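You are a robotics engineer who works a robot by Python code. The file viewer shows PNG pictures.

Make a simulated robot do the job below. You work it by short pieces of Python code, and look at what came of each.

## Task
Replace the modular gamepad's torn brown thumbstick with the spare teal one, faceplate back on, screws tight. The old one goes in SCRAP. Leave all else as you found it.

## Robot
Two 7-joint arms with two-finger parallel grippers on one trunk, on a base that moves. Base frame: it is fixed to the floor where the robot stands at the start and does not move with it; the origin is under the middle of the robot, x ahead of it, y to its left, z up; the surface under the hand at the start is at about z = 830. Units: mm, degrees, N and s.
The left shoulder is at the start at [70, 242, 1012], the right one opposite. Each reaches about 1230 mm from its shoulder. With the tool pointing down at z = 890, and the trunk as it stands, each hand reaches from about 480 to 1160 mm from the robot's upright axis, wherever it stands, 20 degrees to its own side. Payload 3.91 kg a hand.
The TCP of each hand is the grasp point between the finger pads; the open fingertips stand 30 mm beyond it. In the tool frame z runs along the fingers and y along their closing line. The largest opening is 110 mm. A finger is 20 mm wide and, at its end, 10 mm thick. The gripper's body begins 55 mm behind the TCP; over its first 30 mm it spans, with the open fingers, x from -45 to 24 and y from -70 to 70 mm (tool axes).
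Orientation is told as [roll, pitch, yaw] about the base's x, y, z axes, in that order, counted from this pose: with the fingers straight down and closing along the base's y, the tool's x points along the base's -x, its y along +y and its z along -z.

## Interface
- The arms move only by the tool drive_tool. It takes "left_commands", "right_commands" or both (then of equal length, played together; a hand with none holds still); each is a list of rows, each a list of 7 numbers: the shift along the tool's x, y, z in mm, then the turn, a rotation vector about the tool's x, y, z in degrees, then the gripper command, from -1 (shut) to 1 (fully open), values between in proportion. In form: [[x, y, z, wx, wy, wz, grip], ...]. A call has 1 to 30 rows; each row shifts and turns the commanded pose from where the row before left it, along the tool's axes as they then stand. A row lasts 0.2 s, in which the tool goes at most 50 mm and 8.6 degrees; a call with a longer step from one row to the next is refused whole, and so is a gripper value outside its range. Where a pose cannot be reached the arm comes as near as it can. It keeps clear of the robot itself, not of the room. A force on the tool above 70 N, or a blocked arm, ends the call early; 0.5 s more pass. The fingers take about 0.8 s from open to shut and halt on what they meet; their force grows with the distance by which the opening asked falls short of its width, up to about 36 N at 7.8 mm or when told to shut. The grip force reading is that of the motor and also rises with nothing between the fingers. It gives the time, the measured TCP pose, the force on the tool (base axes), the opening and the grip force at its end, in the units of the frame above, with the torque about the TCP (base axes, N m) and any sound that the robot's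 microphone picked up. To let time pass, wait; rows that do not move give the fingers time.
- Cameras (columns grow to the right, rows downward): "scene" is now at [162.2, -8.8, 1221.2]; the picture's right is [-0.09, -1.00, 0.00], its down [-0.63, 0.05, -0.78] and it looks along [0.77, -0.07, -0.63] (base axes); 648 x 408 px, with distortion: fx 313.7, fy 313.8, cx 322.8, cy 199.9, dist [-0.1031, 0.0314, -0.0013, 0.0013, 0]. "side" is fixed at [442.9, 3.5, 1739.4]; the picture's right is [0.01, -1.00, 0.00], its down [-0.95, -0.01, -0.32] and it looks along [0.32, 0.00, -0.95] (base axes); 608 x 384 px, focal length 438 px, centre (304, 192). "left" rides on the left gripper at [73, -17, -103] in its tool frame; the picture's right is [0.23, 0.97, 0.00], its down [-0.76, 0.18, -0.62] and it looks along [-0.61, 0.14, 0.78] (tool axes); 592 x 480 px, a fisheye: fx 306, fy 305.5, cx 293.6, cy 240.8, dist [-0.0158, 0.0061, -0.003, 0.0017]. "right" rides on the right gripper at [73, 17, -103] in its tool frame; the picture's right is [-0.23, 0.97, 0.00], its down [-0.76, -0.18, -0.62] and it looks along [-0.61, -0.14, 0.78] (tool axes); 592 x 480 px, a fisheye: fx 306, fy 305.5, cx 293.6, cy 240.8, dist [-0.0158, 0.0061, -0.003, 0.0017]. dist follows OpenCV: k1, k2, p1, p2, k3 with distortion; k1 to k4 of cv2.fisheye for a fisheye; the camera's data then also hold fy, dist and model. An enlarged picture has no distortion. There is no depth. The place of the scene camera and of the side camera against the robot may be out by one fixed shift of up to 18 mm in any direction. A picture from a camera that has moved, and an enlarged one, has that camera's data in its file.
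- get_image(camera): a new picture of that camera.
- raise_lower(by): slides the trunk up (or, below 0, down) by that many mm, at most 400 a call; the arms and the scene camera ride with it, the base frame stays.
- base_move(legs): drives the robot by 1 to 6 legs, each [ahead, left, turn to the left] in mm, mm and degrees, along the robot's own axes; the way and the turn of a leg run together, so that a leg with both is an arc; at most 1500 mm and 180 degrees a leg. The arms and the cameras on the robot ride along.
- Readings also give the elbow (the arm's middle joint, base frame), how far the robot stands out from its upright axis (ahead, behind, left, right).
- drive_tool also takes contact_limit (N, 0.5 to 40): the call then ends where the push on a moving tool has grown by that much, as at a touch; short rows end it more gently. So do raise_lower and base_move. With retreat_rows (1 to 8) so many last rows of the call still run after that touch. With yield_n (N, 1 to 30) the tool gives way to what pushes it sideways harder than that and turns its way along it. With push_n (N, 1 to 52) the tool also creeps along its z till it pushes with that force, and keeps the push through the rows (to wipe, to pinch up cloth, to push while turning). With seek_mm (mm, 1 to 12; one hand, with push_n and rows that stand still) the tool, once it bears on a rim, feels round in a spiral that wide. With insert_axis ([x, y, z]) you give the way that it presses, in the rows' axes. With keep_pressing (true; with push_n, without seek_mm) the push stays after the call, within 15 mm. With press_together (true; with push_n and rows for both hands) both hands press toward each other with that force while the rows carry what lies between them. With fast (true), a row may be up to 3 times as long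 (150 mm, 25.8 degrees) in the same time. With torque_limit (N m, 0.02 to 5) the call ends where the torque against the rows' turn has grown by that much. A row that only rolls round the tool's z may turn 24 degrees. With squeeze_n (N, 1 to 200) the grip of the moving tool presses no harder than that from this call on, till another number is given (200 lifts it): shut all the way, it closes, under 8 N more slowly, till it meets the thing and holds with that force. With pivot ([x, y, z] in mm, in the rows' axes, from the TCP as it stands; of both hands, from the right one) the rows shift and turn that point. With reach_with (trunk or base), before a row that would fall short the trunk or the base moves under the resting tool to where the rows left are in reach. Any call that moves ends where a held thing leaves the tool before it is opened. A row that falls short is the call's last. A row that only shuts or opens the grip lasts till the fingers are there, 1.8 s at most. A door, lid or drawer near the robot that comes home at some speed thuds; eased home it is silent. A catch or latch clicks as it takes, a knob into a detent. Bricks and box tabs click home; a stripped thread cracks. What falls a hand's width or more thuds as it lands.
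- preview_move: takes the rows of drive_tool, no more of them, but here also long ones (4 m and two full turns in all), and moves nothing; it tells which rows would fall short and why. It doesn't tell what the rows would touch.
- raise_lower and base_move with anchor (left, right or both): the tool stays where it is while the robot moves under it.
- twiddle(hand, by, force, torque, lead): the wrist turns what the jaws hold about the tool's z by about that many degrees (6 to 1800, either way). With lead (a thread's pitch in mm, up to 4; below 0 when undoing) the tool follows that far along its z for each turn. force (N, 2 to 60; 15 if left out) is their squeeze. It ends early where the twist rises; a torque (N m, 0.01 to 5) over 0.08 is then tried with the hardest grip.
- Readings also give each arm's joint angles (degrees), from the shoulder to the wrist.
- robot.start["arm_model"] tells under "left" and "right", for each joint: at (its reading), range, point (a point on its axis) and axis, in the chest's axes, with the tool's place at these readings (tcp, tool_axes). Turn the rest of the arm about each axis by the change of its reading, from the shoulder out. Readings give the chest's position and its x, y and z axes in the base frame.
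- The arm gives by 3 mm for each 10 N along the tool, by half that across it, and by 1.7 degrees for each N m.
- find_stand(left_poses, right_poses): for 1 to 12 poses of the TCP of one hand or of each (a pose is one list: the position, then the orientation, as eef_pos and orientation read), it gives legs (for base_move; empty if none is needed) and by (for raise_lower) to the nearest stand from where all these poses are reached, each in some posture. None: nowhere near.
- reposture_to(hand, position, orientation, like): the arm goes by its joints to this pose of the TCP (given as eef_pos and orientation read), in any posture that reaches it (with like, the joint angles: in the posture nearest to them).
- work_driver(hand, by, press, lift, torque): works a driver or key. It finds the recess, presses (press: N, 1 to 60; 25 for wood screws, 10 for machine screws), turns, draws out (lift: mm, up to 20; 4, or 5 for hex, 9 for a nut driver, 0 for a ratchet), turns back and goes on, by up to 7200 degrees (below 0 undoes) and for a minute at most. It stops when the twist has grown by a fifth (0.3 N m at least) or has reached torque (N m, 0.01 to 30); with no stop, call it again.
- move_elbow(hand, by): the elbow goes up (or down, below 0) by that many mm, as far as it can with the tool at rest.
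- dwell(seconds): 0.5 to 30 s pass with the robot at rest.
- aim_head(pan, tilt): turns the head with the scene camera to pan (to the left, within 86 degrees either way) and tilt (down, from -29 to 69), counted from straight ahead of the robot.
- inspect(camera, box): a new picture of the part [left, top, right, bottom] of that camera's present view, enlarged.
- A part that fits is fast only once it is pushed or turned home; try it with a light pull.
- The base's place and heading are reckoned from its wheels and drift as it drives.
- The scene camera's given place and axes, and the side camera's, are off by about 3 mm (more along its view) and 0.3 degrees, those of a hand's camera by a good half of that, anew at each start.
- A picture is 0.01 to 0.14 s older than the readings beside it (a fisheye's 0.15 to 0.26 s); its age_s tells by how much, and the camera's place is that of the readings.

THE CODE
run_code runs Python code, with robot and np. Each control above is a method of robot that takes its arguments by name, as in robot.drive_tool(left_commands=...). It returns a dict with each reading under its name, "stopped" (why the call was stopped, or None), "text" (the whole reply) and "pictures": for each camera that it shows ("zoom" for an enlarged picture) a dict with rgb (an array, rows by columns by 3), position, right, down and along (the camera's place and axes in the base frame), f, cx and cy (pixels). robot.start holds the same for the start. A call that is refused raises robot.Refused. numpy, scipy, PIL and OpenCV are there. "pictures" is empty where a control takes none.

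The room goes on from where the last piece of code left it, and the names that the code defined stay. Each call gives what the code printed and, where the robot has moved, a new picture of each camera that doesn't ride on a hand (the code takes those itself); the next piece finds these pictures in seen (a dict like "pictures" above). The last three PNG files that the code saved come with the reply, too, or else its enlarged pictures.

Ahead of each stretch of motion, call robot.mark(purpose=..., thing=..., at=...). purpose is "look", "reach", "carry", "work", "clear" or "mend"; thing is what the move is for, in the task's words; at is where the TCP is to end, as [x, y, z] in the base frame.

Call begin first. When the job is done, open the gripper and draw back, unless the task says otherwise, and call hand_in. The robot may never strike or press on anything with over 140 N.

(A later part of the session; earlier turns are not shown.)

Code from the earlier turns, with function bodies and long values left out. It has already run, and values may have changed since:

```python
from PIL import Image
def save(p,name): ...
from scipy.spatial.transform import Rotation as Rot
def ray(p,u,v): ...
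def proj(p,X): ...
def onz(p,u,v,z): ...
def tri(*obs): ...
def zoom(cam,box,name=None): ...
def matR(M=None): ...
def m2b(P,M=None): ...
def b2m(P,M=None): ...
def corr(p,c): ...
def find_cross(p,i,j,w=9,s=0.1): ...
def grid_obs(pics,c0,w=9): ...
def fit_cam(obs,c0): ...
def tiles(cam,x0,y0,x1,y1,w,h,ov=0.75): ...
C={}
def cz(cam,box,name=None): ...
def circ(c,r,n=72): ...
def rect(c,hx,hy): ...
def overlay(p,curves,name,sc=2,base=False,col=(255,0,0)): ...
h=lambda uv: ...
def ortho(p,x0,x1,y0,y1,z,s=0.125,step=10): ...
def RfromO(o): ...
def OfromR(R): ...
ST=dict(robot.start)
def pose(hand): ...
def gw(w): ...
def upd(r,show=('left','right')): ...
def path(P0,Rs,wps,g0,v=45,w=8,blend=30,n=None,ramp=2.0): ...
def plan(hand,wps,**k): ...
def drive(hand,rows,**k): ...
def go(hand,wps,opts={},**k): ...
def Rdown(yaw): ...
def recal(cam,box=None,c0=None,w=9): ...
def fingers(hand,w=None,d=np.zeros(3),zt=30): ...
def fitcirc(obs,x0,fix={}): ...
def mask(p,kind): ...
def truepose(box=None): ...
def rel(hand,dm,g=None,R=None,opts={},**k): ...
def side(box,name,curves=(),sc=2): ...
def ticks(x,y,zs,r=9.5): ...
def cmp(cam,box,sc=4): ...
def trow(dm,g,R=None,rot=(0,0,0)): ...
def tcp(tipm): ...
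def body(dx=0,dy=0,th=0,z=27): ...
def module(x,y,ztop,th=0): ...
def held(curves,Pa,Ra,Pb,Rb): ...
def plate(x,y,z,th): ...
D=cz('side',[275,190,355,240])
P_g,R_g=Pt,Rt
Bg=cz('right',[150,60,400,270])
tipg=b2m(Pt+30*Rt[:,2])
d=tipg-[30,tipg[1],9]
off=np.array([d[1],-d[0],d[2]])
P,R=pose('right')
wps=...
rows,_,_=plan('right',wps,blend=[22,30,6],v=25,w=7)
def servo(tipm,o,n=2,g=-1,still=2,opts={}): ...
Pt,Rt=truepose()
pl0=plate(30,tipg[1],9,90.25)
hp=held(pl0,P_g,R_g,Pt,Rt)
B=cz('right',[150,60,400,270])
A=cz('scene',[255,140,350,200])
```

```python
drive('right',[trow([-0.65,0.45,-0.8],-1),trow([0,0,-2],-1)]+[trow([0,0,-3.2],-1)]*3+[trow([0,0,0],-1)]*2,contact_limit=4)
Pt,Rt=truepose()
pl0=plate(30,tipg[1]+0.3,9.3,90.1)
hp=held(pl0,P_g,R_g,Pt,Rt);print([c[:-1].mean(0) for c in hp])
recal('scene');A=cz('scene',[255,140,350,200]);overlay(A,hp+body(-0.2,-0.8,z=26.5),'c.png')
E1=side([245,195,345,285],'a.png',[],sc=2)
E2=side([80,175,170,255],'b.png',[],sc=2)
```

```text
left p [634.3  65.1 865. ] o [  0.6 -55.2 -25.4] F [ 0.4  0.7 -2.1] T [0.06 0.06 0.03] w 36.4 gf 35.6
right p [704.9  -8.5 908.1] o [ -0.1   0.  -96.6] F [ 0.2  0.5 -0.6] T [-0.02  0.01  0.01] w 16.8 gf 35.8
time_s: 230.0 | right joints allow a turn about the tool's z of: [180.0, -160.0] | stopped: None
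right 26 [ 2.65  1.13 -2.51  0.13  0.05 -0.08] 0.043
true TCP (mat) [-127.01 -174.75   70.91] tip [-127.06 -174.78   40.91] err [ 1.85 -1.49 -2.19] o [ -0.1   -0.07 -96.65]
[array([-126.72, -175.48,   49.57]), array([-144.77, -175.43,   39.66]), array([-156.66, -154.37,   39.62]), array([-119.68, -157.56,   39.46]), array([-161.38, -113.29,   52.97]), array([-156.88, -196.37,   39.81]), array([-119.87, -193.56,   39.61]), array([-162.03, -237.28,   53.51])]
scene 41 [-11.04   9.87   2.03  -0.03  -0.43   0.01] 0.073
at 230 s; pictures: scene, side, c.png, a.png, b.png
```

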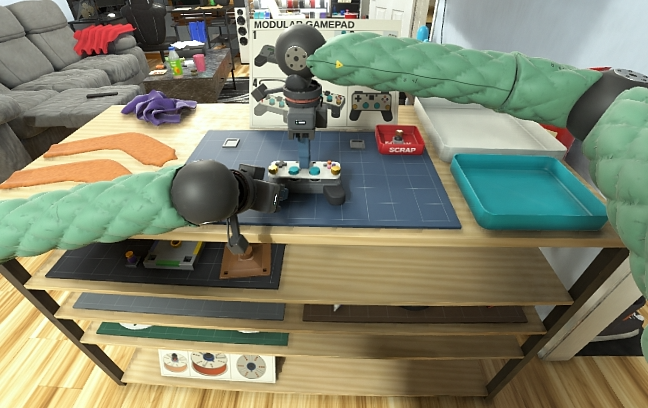

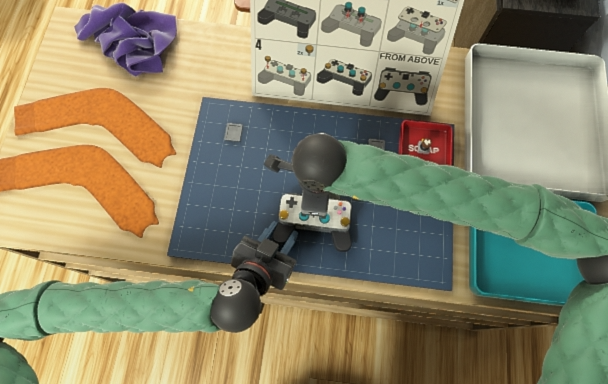

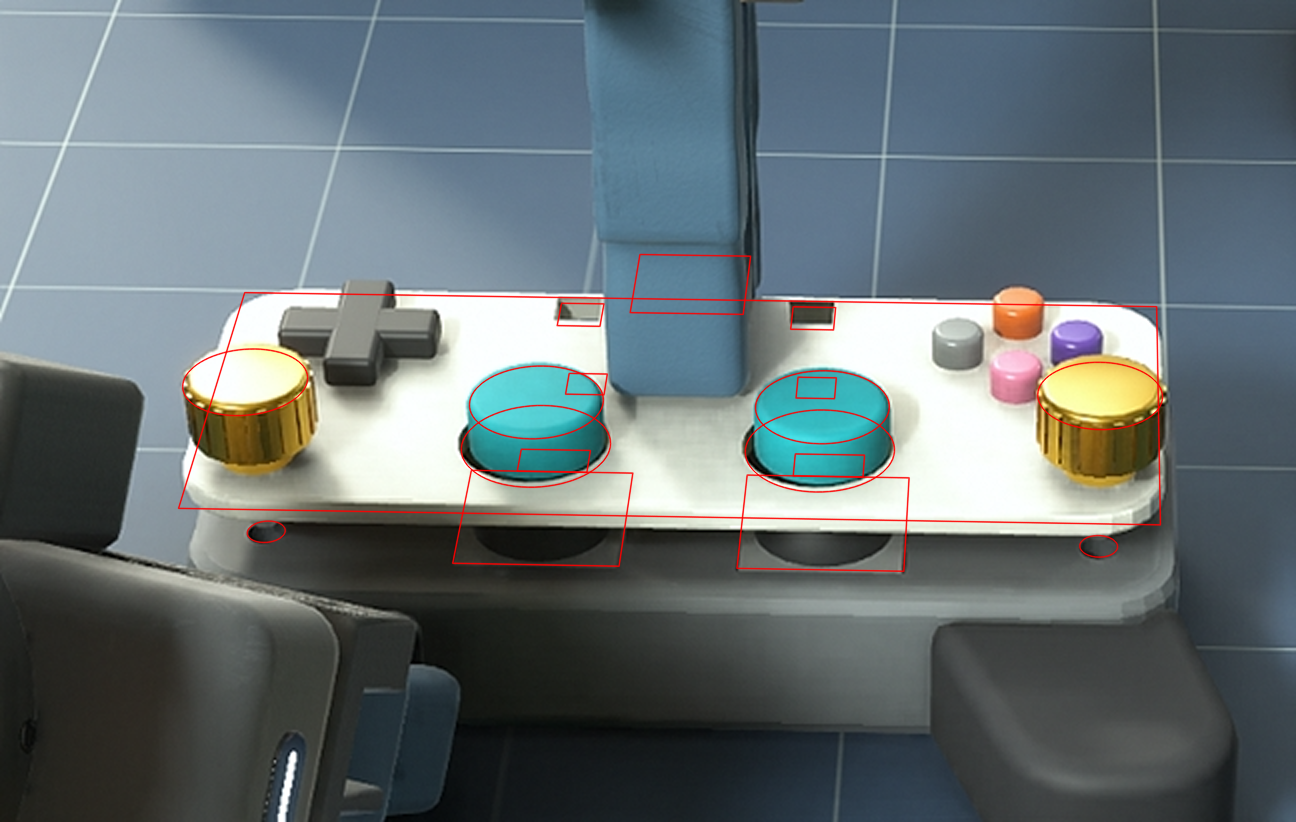

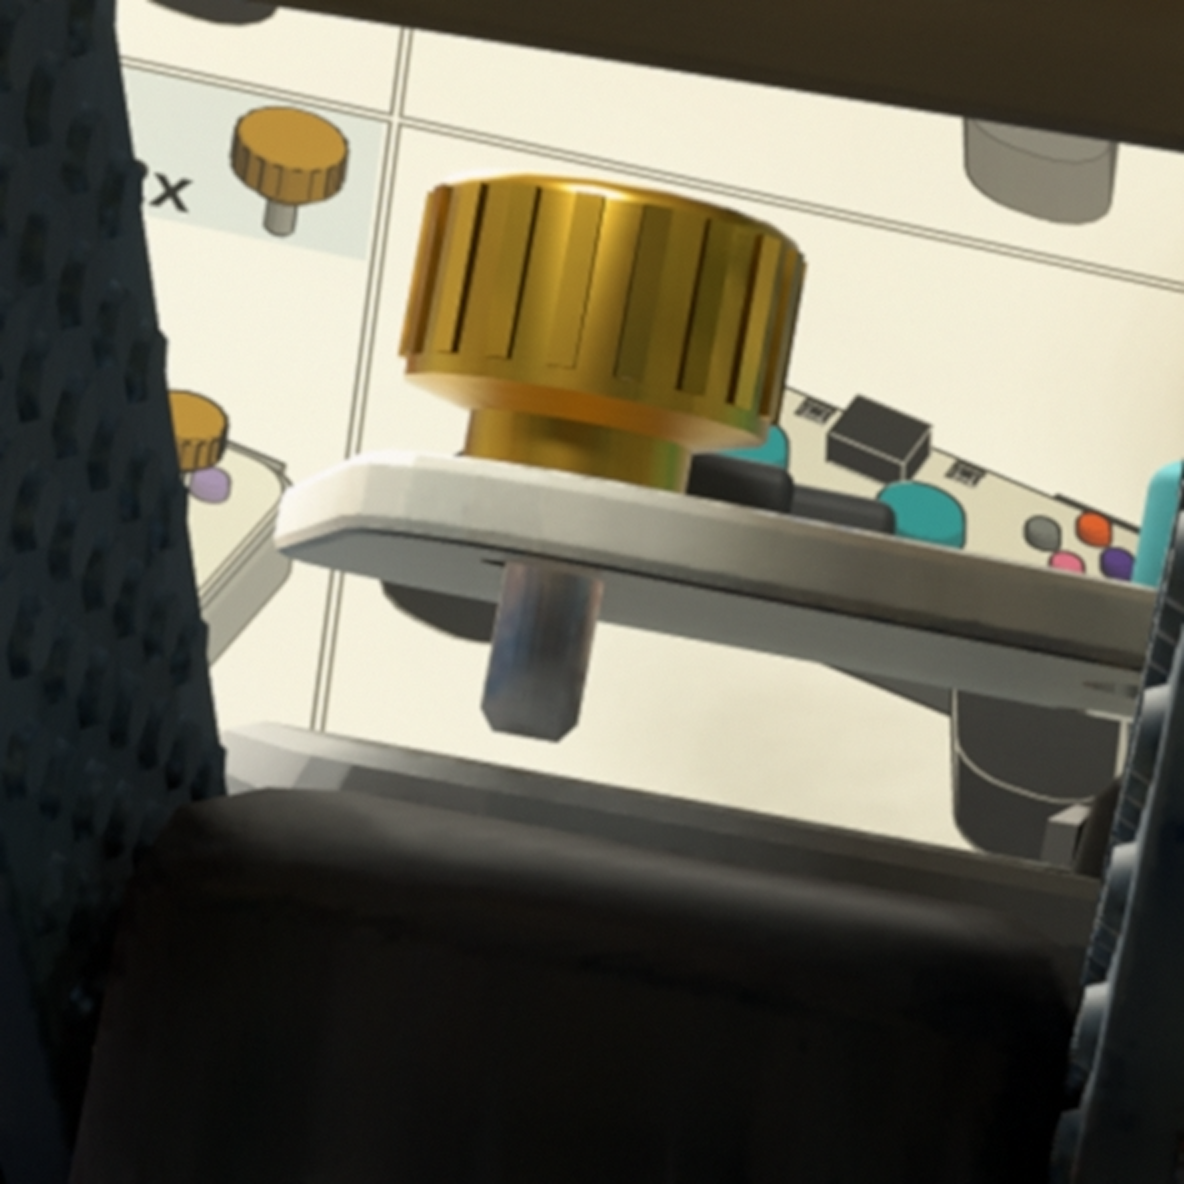

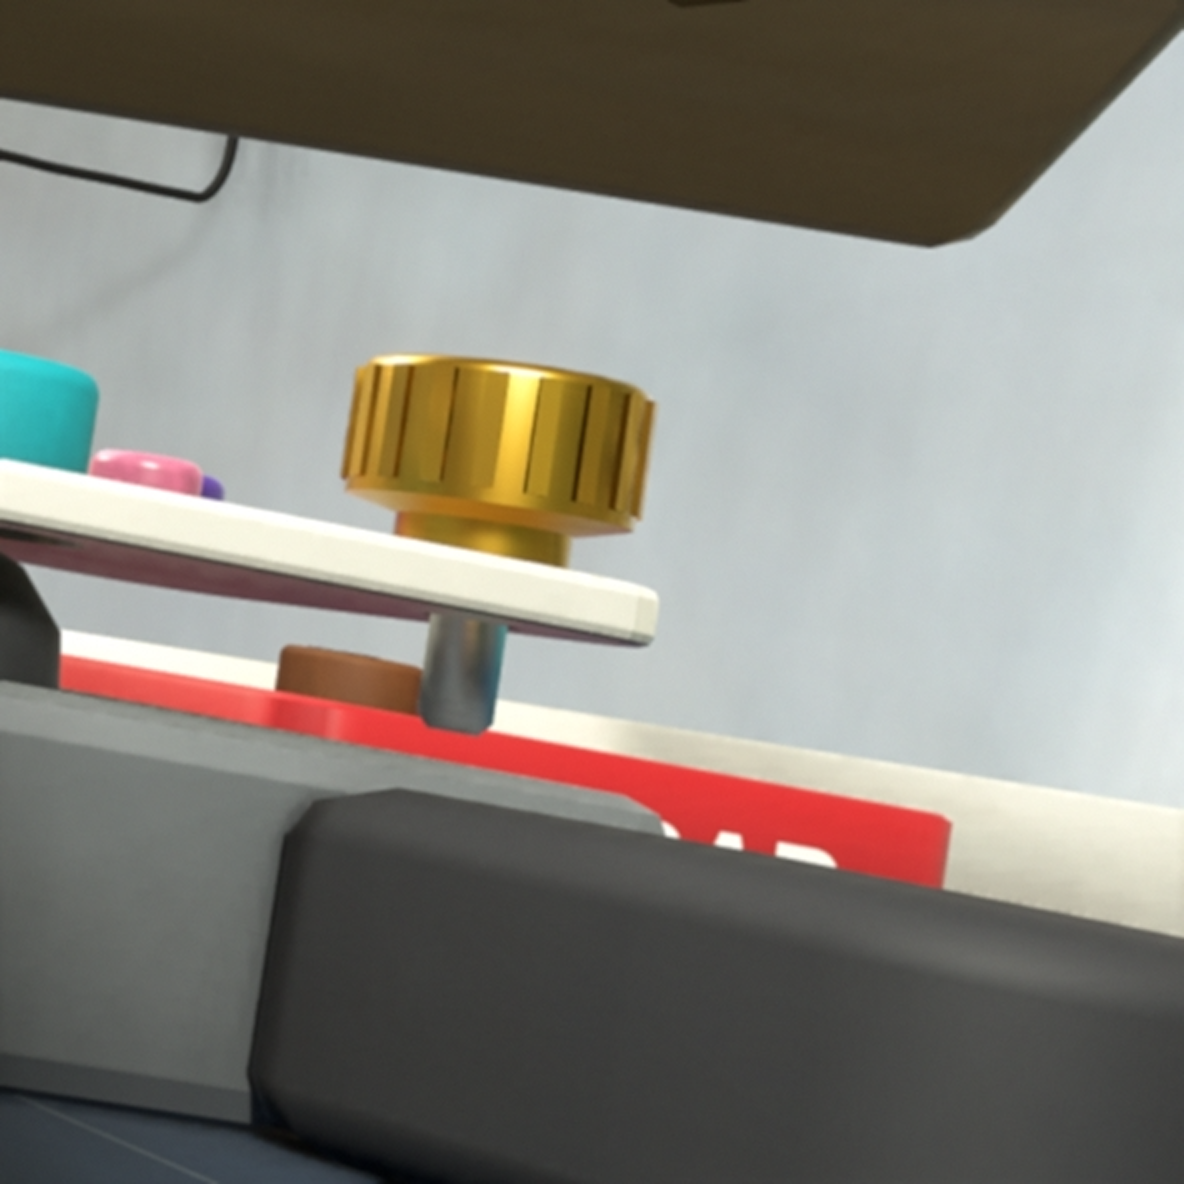

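```python
drive('right',[trow([0.35,-0.2,-1.0],-1,rot=(0,0,0.1))]+[trow([0,0,-1.6],-1)]*3+[trow([0,0,-1.3],-1)]*4+[trow([0,0,0],-1)]*2,contact_limit=6)
Pt,Rt=truepose()
hp=held(pl0,P_g,R_g,Pt,Rt);print([c[:-1].mean(0) for c in hp])
recal('scene');A=cz('scene',[255,140,350,200]);overlay(A,[],'c.png')
E1=side([245,195,345,285],'a.png',[],sc=2)
E2=side([80,175,170,255],'b.png',[],sc=2)
```

```text
left p [634.4  65.  864.9] o [  0.6 -55.1 -25.3] F [-0.1 -0.6 -3.2] T [ 0.19  0.1  -0.05] w 36.4 gf 36.4
right p [705.2 -10.2 897.9] o [ -0.1   0.2 -96.6] F [-0.9  0.8  0.8] T [0.01 0.03 0.07] w 16.8 gf 35.8
time_s: 232.8 | right joints allow a turn about the tool's z of: [180.0, -160.0] | stopped: None
right 23 [ 3.16  1.27 -1.77  0.05 -0.03 -0.02] 0.042
true TCP (mat) [-126.67 -175.08   60.84] tip [-126.68 -175.05   30.84] err [ 1.84 -0.16 -2.06] o [ -0.01   0.07 -96.58]
[array([-126.35, -175.77,   39.5 ]), array([-144.39, -175.71,   29.56]), array([-156.3 , -154.67,   29.56]), array([-119.31, -157.82,   29.45]), array([-161.09, -113.62,   43.  ]), array([-156.47, -196.66,   29.64]), array([-119.46, -193.82,   29.52]), array([-161.59, -237.62,   43.24])]
scene 44 [-11.05   9.89   2.1   -0.03  -0.43   0.01] 0.073
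at 233 s; pictures: scene, side, c.png, a.png, b.png
```

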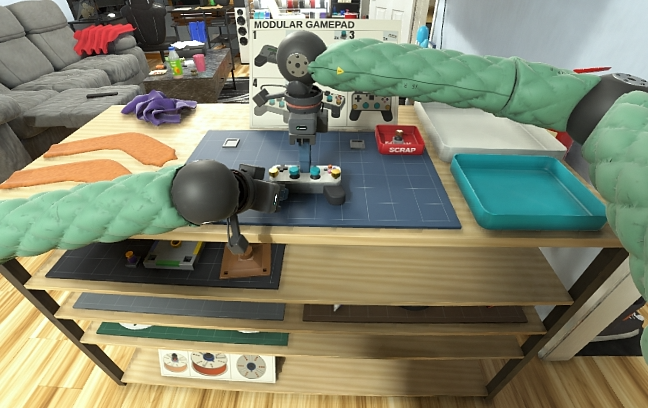

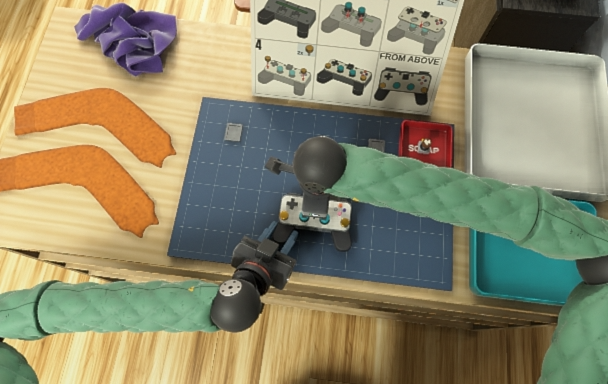

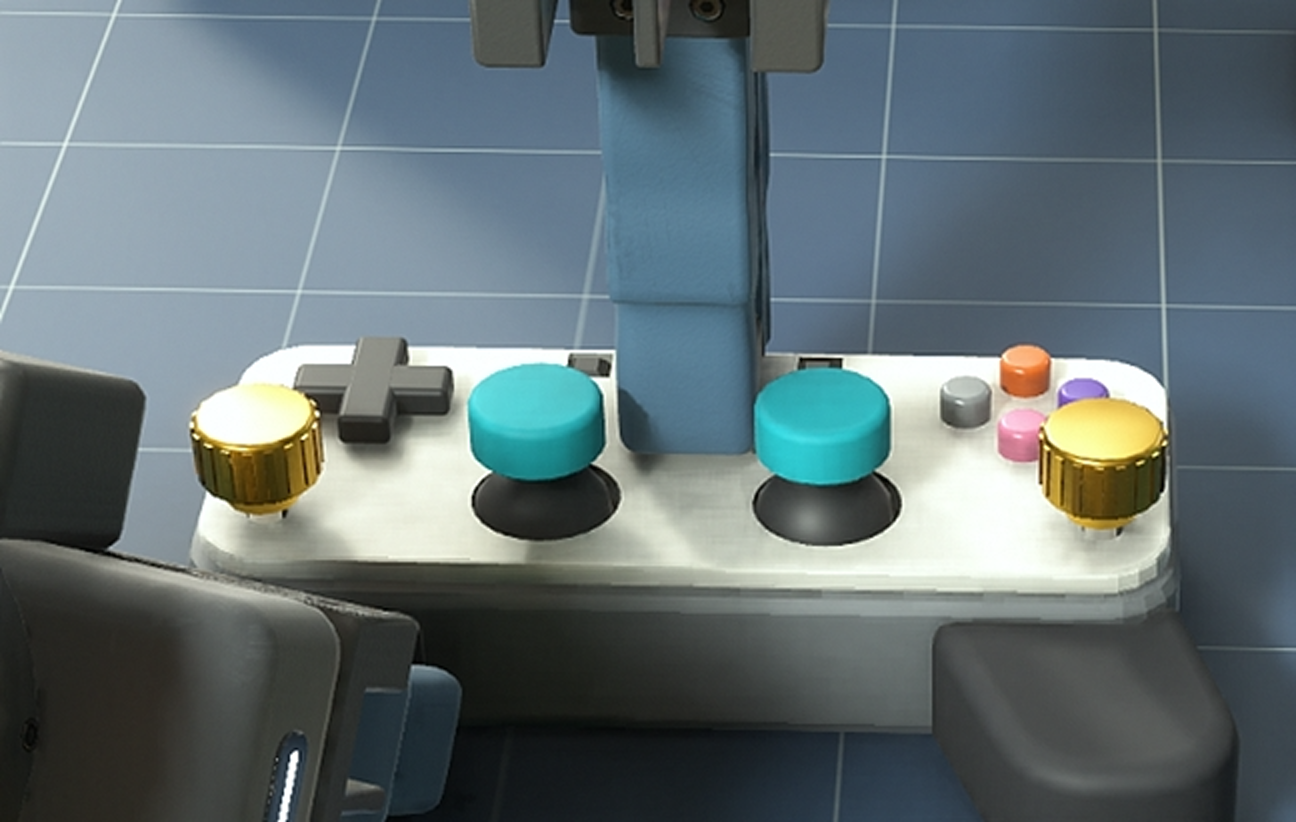

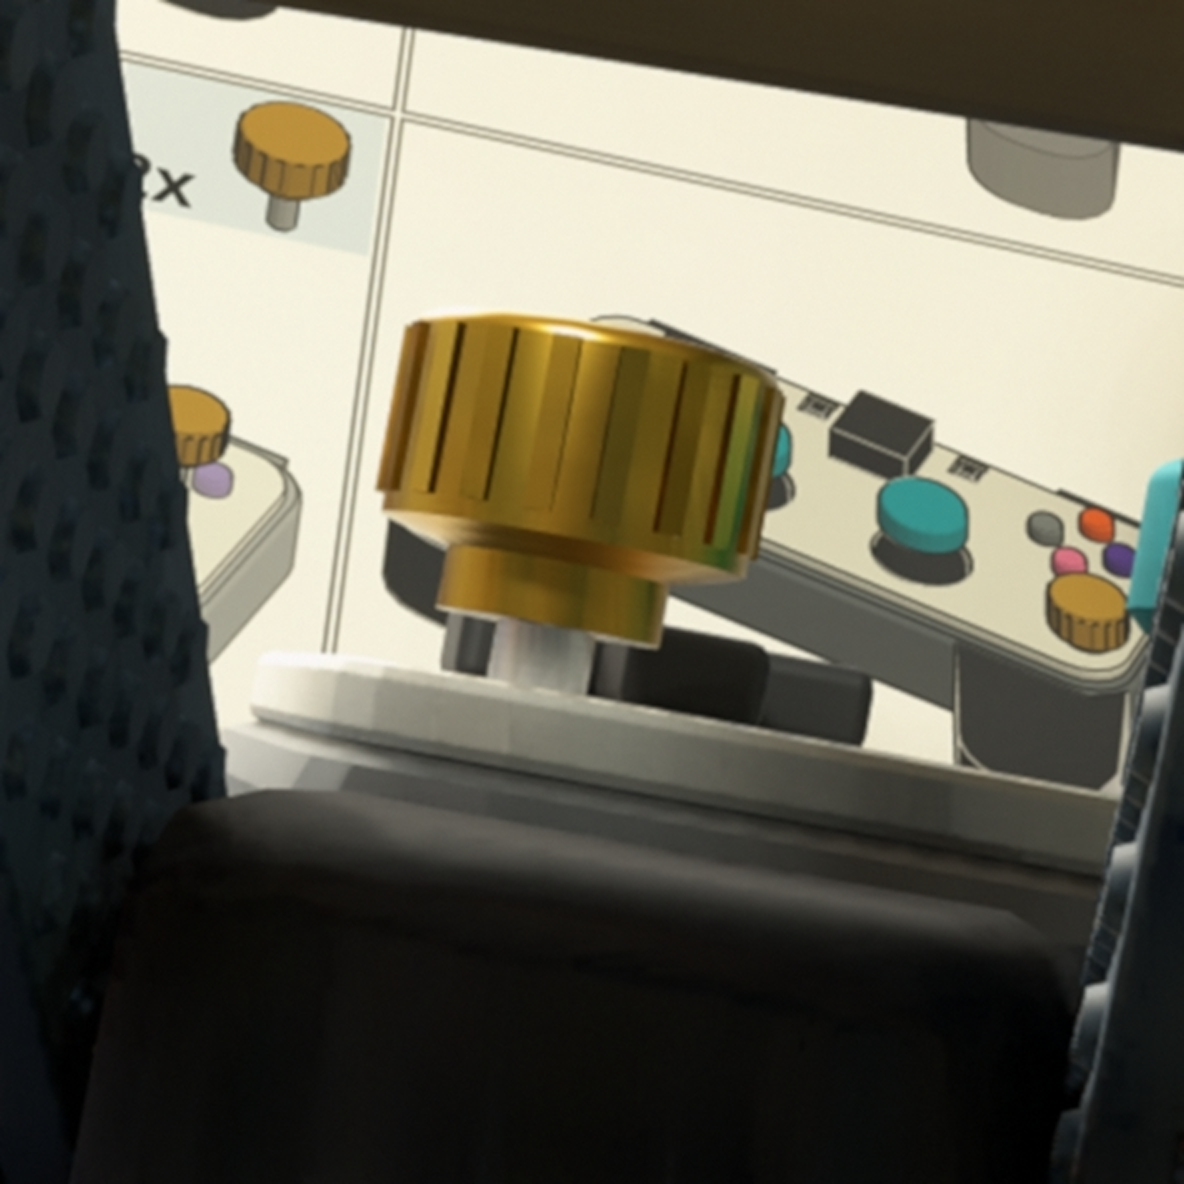

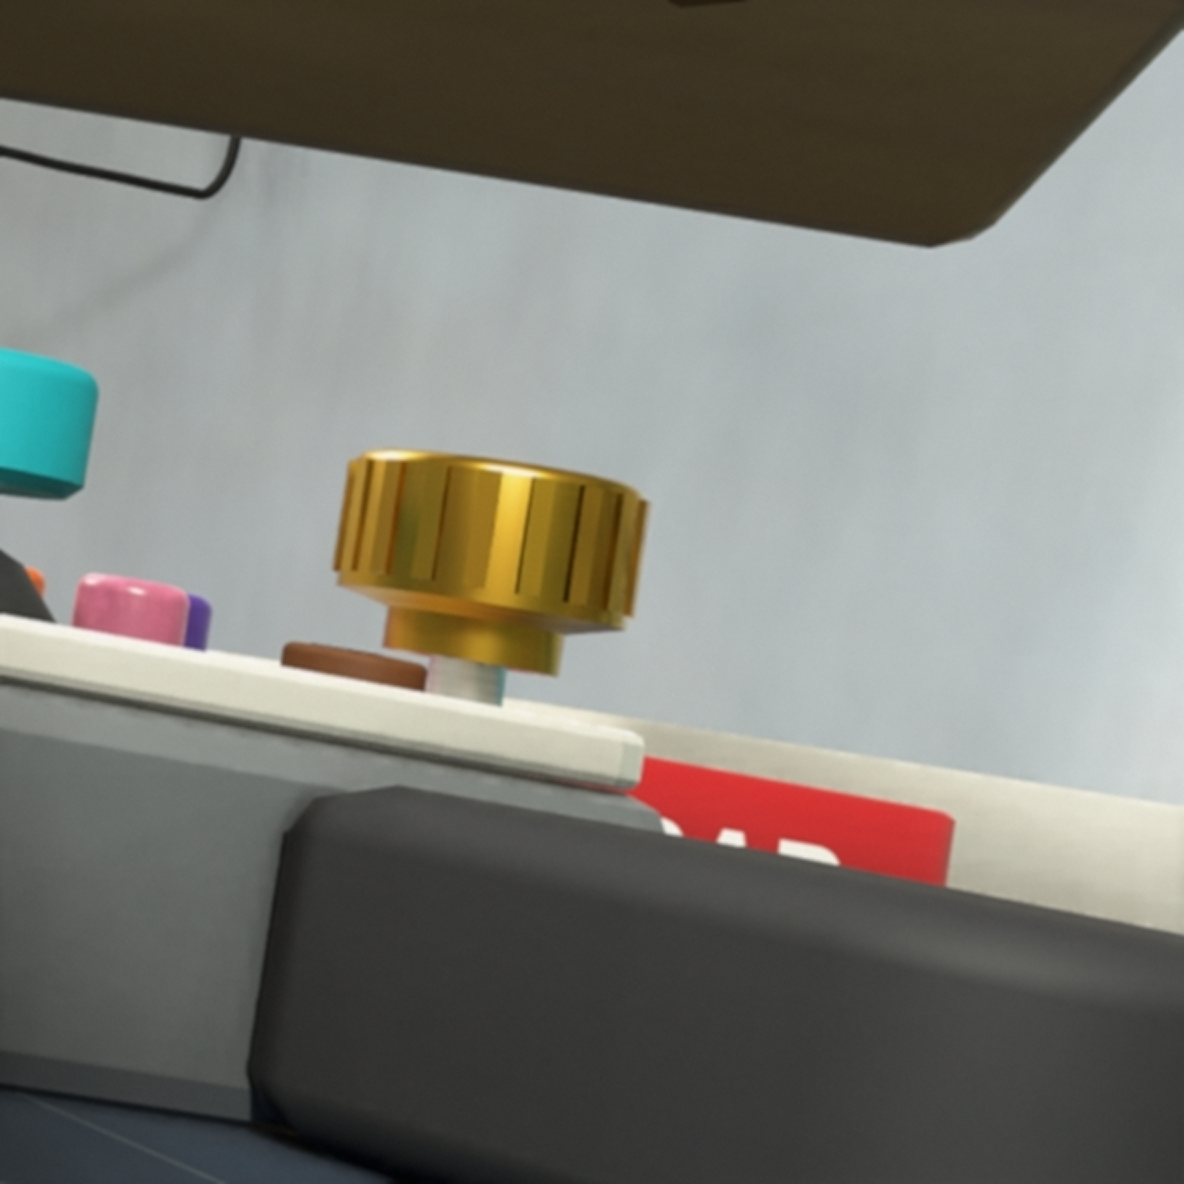

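```python
P,R=pose('right')
robot.mark(purpose='work',thing='faceplate (press flat)',at=list(map(float,P)))
r=drive('right',[trow([0,0,-1.3],-1)]*2+[trow([0,0,0],-1)],contact_limit=12)
E2=side([80,175,170,255],'b.png',[],sc=1)
robot.mark(purpose='clear',thing='faceplate',at=list(map(float,P+[0,0,25])))
drive('right',[trow([0,0,1.4],-1),trow([0,0,1.4],-1),[0,0,0,0,0,0,gw(26)]])
P,R=pose('right');err=np.array([1.6,-1.0,-2.4])
robot.mark(purpose='reach',thing='right screw',at=list(map(float,tcp([-161.2,-237.8,40]))))
wps=[(P+[0,0,28],None,None),(tcp([-161.2,-237.8,62]),Rdown(-22),gw(29)),(tcp([-161.2,-237.8,51]),None,None)]
rows,_,_=plan('right',wps,blend=[7,7],w=8.4);drive('right',rows+[[0,0,0.3,0,0,0,gw(29)]])
Pt,Rt=truepose()
B=cz('right',[215,55,525,260]);overlay(B,plate(-126.2,-175.8,30,0)[:4]+plate(-126.2,-175.8,30,0)[5:7]+[circ([-161.2,-175.8+s*62,46.6],9) for s in(1,-1)],'a.png')
```

```text
left p [634.4  65.  864.8] o [  0.6 -55.1 -25.3] F [-0.7  0.4 -2.9] T [ 0.1  -0.06  0.14] w 36.4 gf 35.5
right p [705.1 -10.1 897.9] o [ -0.2   0.2 -96.6] F [ 0.3 -1.1  6.5] T [0.11 0.03 0.01] w 16.8 gf 35.3
time_s: 233.6 | right joints allow a turn about the tool's z of: [180.0, -160.0] | stopped: None
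left p [634.4  65.  864.8] o [  0.6 -55.1 -25.3] F [-0.5  1.  -2.8] T [ 0.02  0.1  -0.03] w 36.4 gf 35.9
right p [705.3 -10.2 897.7] o [ -0.2   0.1 -96.6] F [0.2 0.2 0.2] T [ 0.    0.07 -0.01] w 26.0 gf 0.0
time_s: 234.5 | right joints allow a turn about the tool's z of: [180.0, -160.0] | stopped: None
left p [634.2  64.9 865. ] o [  0.7 -55.1 -25.4] F [-0.4  0.8 -2. ] T [0.1  0.1  0.03] w 36.4 gf 35.7
right p [664.5 -67.8 917.5] o [  0.3   0.  -22.3] F [ 0.6 -0.3  0.7] T [-0.01  0.    0.01] w 28.7 gf 0.0
time_s: 237.5 | right joints allow a turn about the tool's z of: [250.0, -90.0] | stopped: None
right 36 [ 1.04  1.1  -1.49  0.08  0.15 -0.01] 0.061
true TCP (mat) [-160.78 -238.33   79.42] tip [-160.71 -238.14   49.42] err [ 1.4  -1.47 -3.08] o [  0.38  -0.02 -22.27]
at 238 s; pictures: scene, side, b.png, a.png
```

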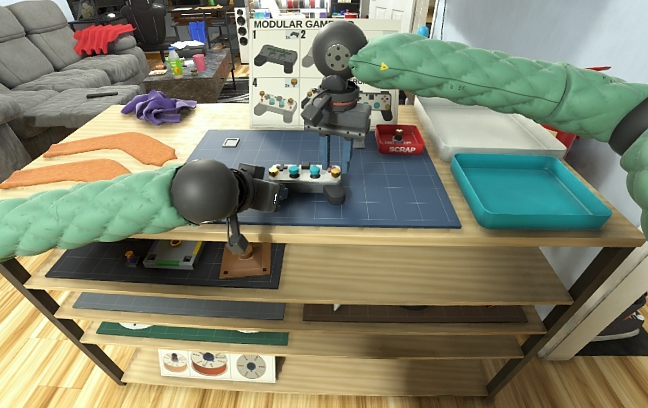

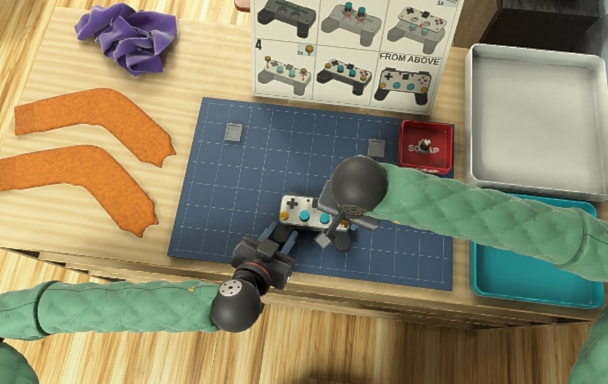

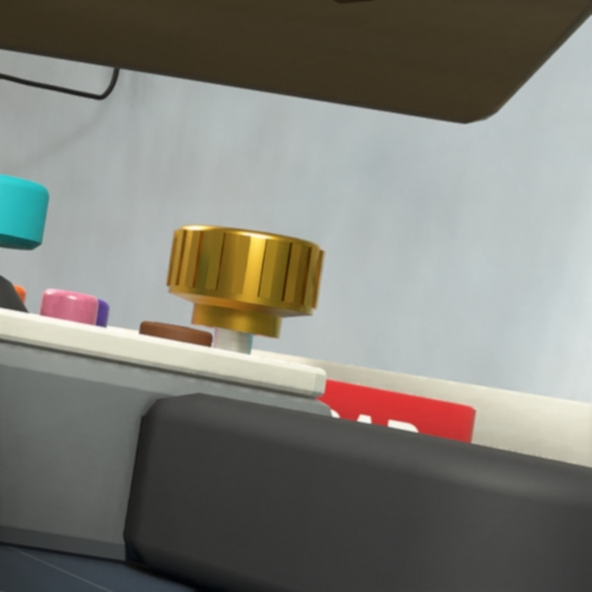

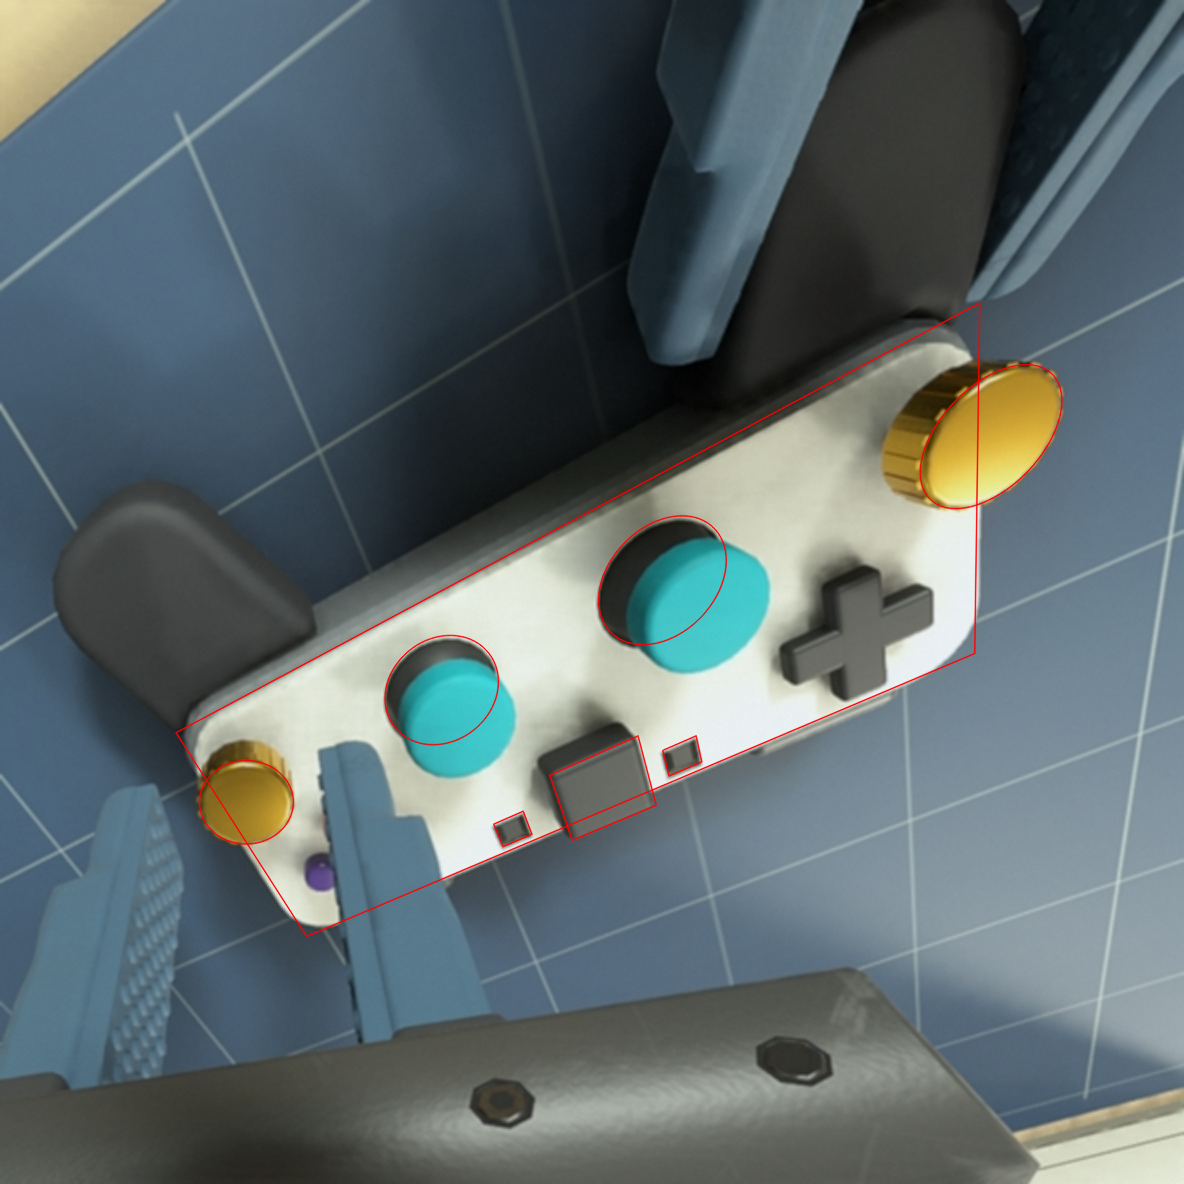

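```python
servo([-161.2,-237.8,39.8],[0.1,0,-22],n=3,g=gw(29),still=0)
robot.mark(purpose='work',thing='right screw (tighten)',at=list(map(float,tcp([-161.2,-237.8,36.6]))))
r=upd(robot.twiddle(hand='right',by=720,force=15,lead=0.8));print(ST['right_elbow'],ST['right_joint angles'])
Pt,Rt=truepose()
E2=side([80,175,170,255],'b.png',[],sc=2)
```

```text
left p [634.3  64.9 865. ] o [  0.6 -55.1 -25.4] F [-0.8  0.6 -2.3] T [0.06 0.04 0.04] w 36.4 gf 36.0
right p [663.4 -66.6 906.7] o [ -0.2  -0.1 -21.7] F [-0.5  0.5  0.7] T [-0.01 -0.04  0.02] w 28.7 gf 0.0
time_s: 238.4 | right joints allow a turn about the tool's z of: [250.0, -90.0] | stopped: None
left p [634.1  64.7 865. ] o [  0.4 -55.1 -25.4] F [-0.8  0.7 -1.8] T [ 0.08  0.04 -0.03] w 36.4 gf 35.3
right p [663.8 -69.1 906.3] o [  0.1   0.  157.5] F [ 0.   0.2 -0.7] T [ 0.01 -0.03  0.01] w 28.0 gf 0.1
time_s: 266.6 | fingers rolled: 720.0 | strokes: 5 | stopped: None
[526.4, -530.9, 964.3] [82.7, 36.1, -70.6, 115.9, -89.3, 106.1, 101.4]
right 38 [ 1.69 -0.87 -1.18 -0.2  -0.2  -0.1 ] 0.069
true TCP (mat) [-161.45 -238.68   68.45] tip [-161.46 -238.83   38.45] err [ 1.38 -0.45 -2.85] o [  0.27   0.07 157.44]
at 267 s; pictures: scene, side, b.png
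```

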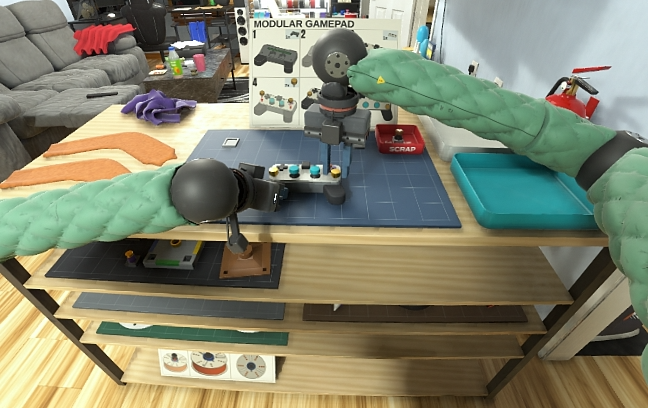

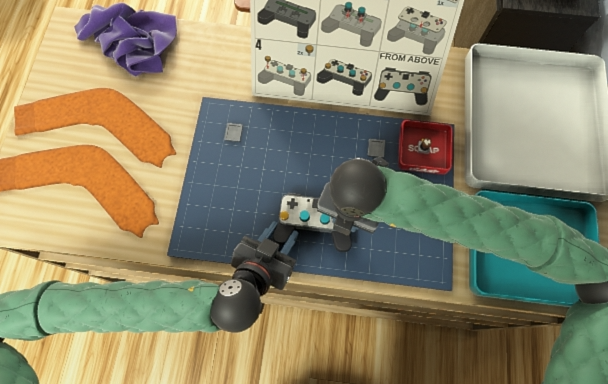

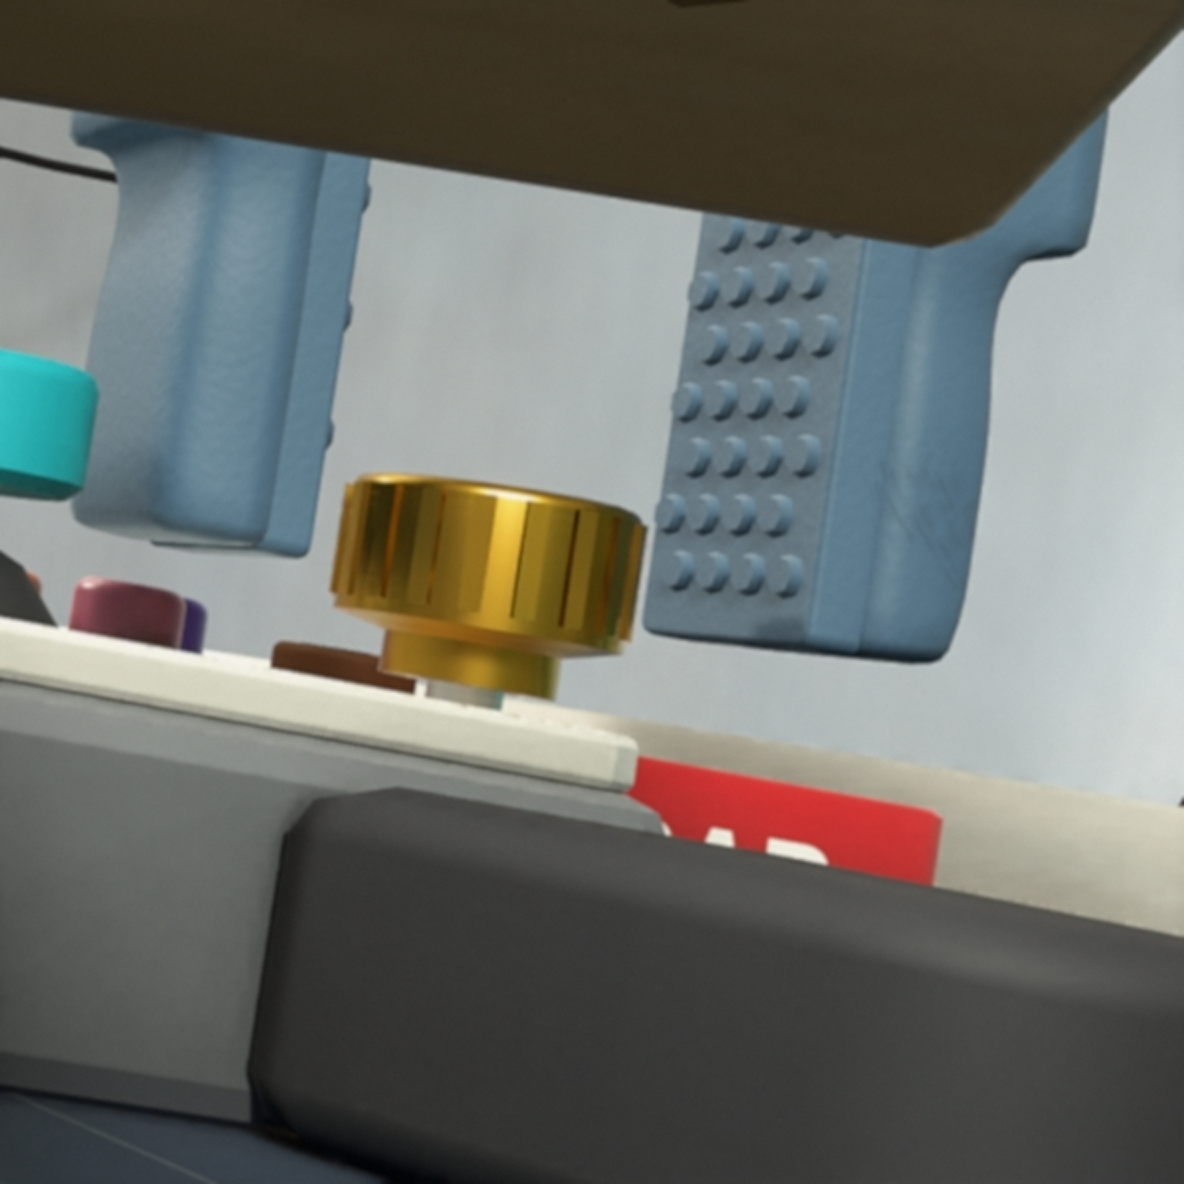

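```python
L=robot.get_image(camera='left')['pictures']['left'];Image.fromarray(L['rgb'][::-1,::-1]).save('a.png')
E=side([0,130,110,270],'b.png',[],sc=1)
recal('scene');sc=corr(robot.get_image(camera='scene')['pictures']['scene'],C['scene']);sd=corr(robot.get_image(camera='side')['pictures']['side'],C['side'])
print(tri((sc,486,213),(sd,478,291)))
```

```text
scene 44 [-11.08   9.8    2.07  -0.03  -0.43   0.01] 0.076
(array([ 534.05, -325.54,  864.06]), [2.05, 2.05])
at 267 s; pictures: a.png, b.png
```

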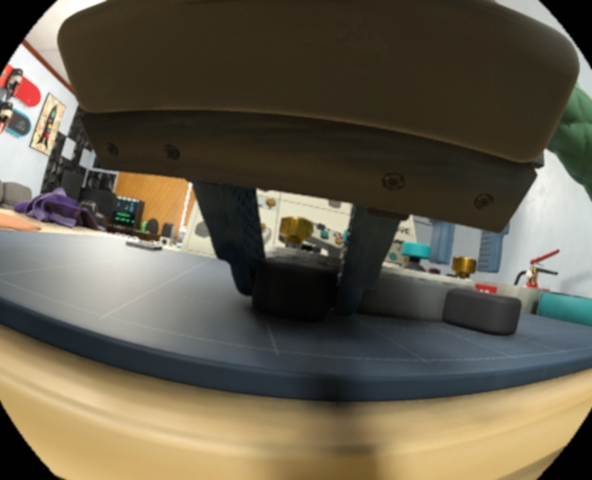

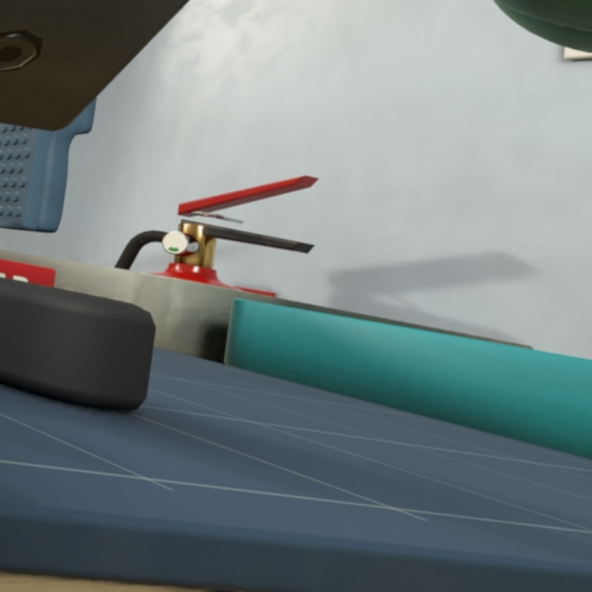

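```python
r=upd(robot.twiddle(hand='right',by=540,force=15,lead=0.8));print(ST['right_elbow'],ST['right_joint angles'])
Pt,Rt=truepose()
E2=side([80,175,170,255],'b.png',[],sc=2)
```

```text
left p [634.3  65.1 865.1] o [  0.6 -55.2 -25.4] F [-0.3  0.8 -1.1] T [0.03 0.02 0.03] w 36.4 gf 35.8
right p [664.6 -68.5 903.2] o [  0.2   0.1 157.4] F [ 0.2 -0.1 -0.3] T [-0.01  0.01  0.02] w 28.0 gf 0.0
time_s: 291.2 | the right forearm leant on something, up to 15 N | fingers rolled: 540.0 | strokes: 4 | stopped: None
[527.9, -526.4, 940.5] [79.6, 35.0, -67.0, 115.8, -91.1, 109.0, 101.5]
right 37 [ 3.86 -0.66 -1.88 -0.06 -0.12  0.01] 0.068
true TCP (mat) [-161.29 -237.34   66.88] tip [-161.31 -237.49   36.88] err [ 0.9   0.27 -1.32] o [  0.28   0.04 157.44]
at 291 s; pictures: scene, side, b.png
```

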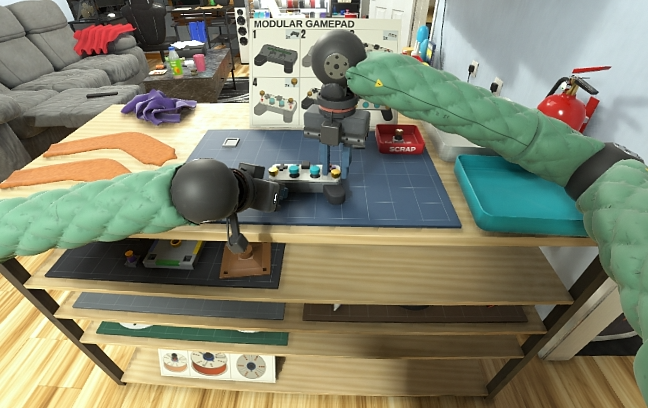

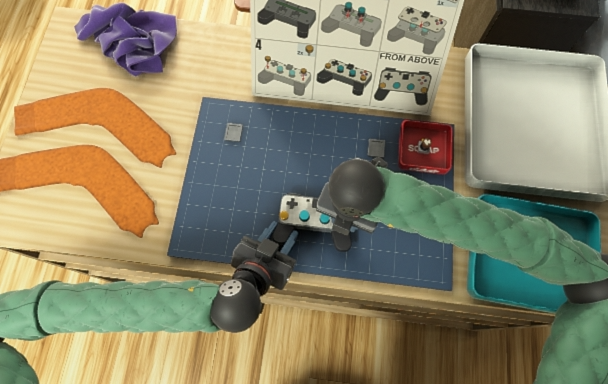

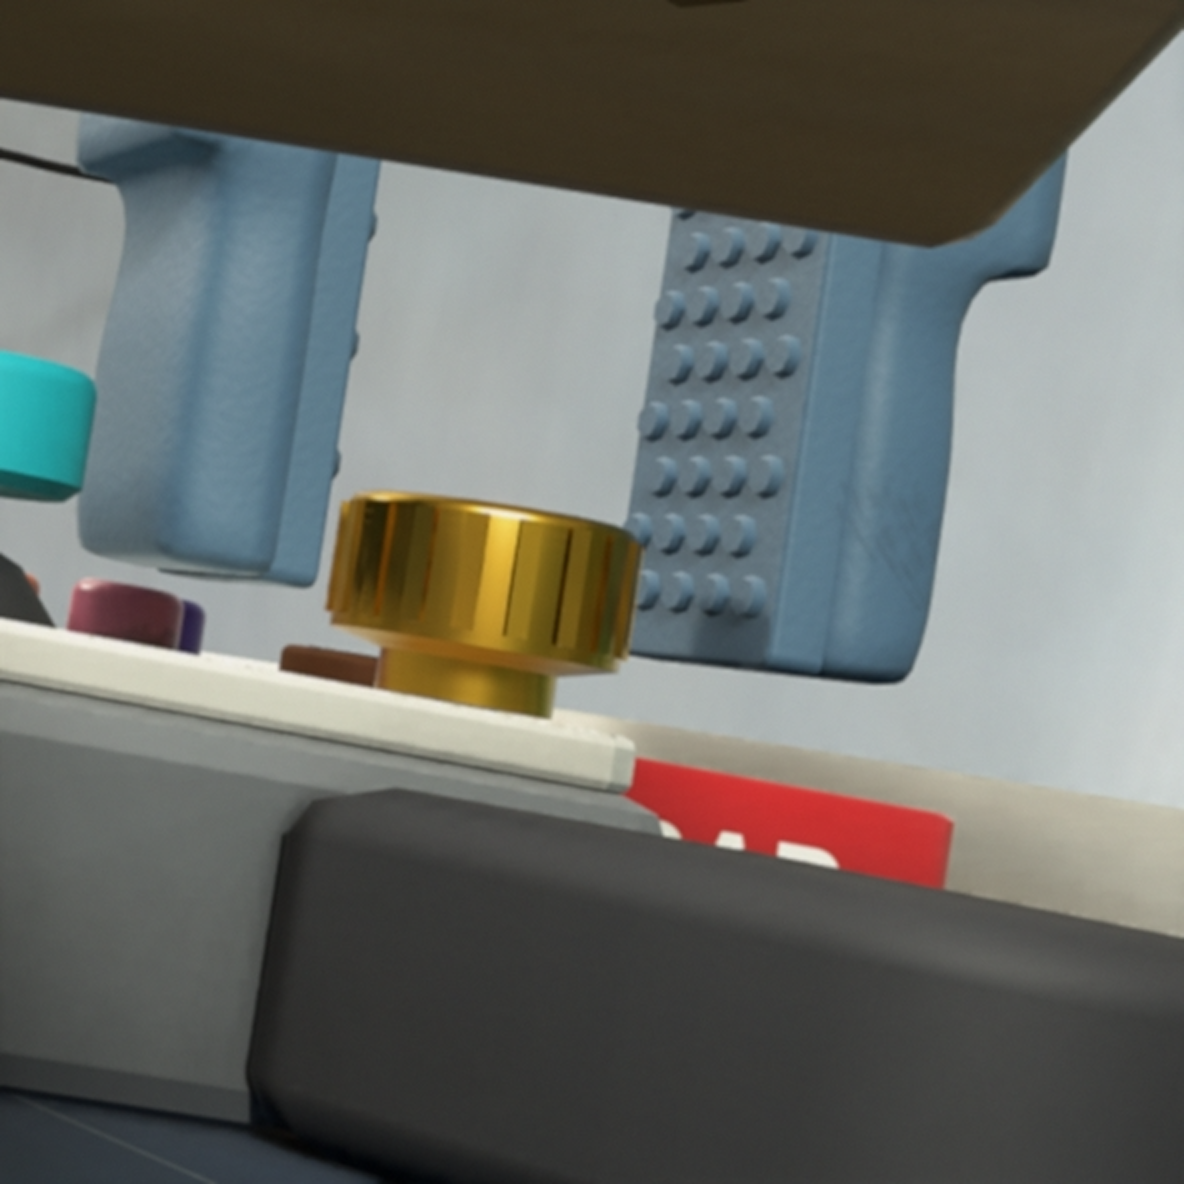

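```python
robot.mark(purpose='mend',thing='right elbow (up, clear of the teal tray)',at=list(map(float,pose('right')[0])))
r=upd(robot.move_elbow(hand='right',by=160));print(ST['right_elbow'],ST['right_joint angles'])
Pt,Rt=truepose()
Image.fromarray(cmp('side',[440,170,608,330])).save('a.png')
Image.fromarray(cmp('scene',[430,100,648,270],3)).save('b.png')
E2=side([80,175,170,255],'c.png',[],sc=1)
```

```text
left p [634.3  64.7 865.1] o [  0.6 -55.2 -25.3] F [-0.6  0.7 -1.2] T [-0.04  0.    0.03] w 36.4 gf 35.9
right p [664.5 -68.8 903.4] o [  0.2   0.2 157.3] F [ 0.7 -0.3  0.6] T [0.   0.   0.03] w 28.0 gf 0.1
time_s: 292.8 | stopped: None
[511.2, -549.6, 1092.2] [101.1, 38.2, -92.6, 115.8, -81.0, 90.1, 100.2]
right 37 [ 4.25 -0.38 -2.59 -0.09 -0.03  0.03] 0.066
true TCP (mat) [-161.13 -237.39   66.42] tip [-161.14 -237.57   36.42] err [ 1.16  0.5  -1.98] o [  0.34   0.07 157.37]
at 293 s; pictures: scene, side, a.png, b.png, c.png
```

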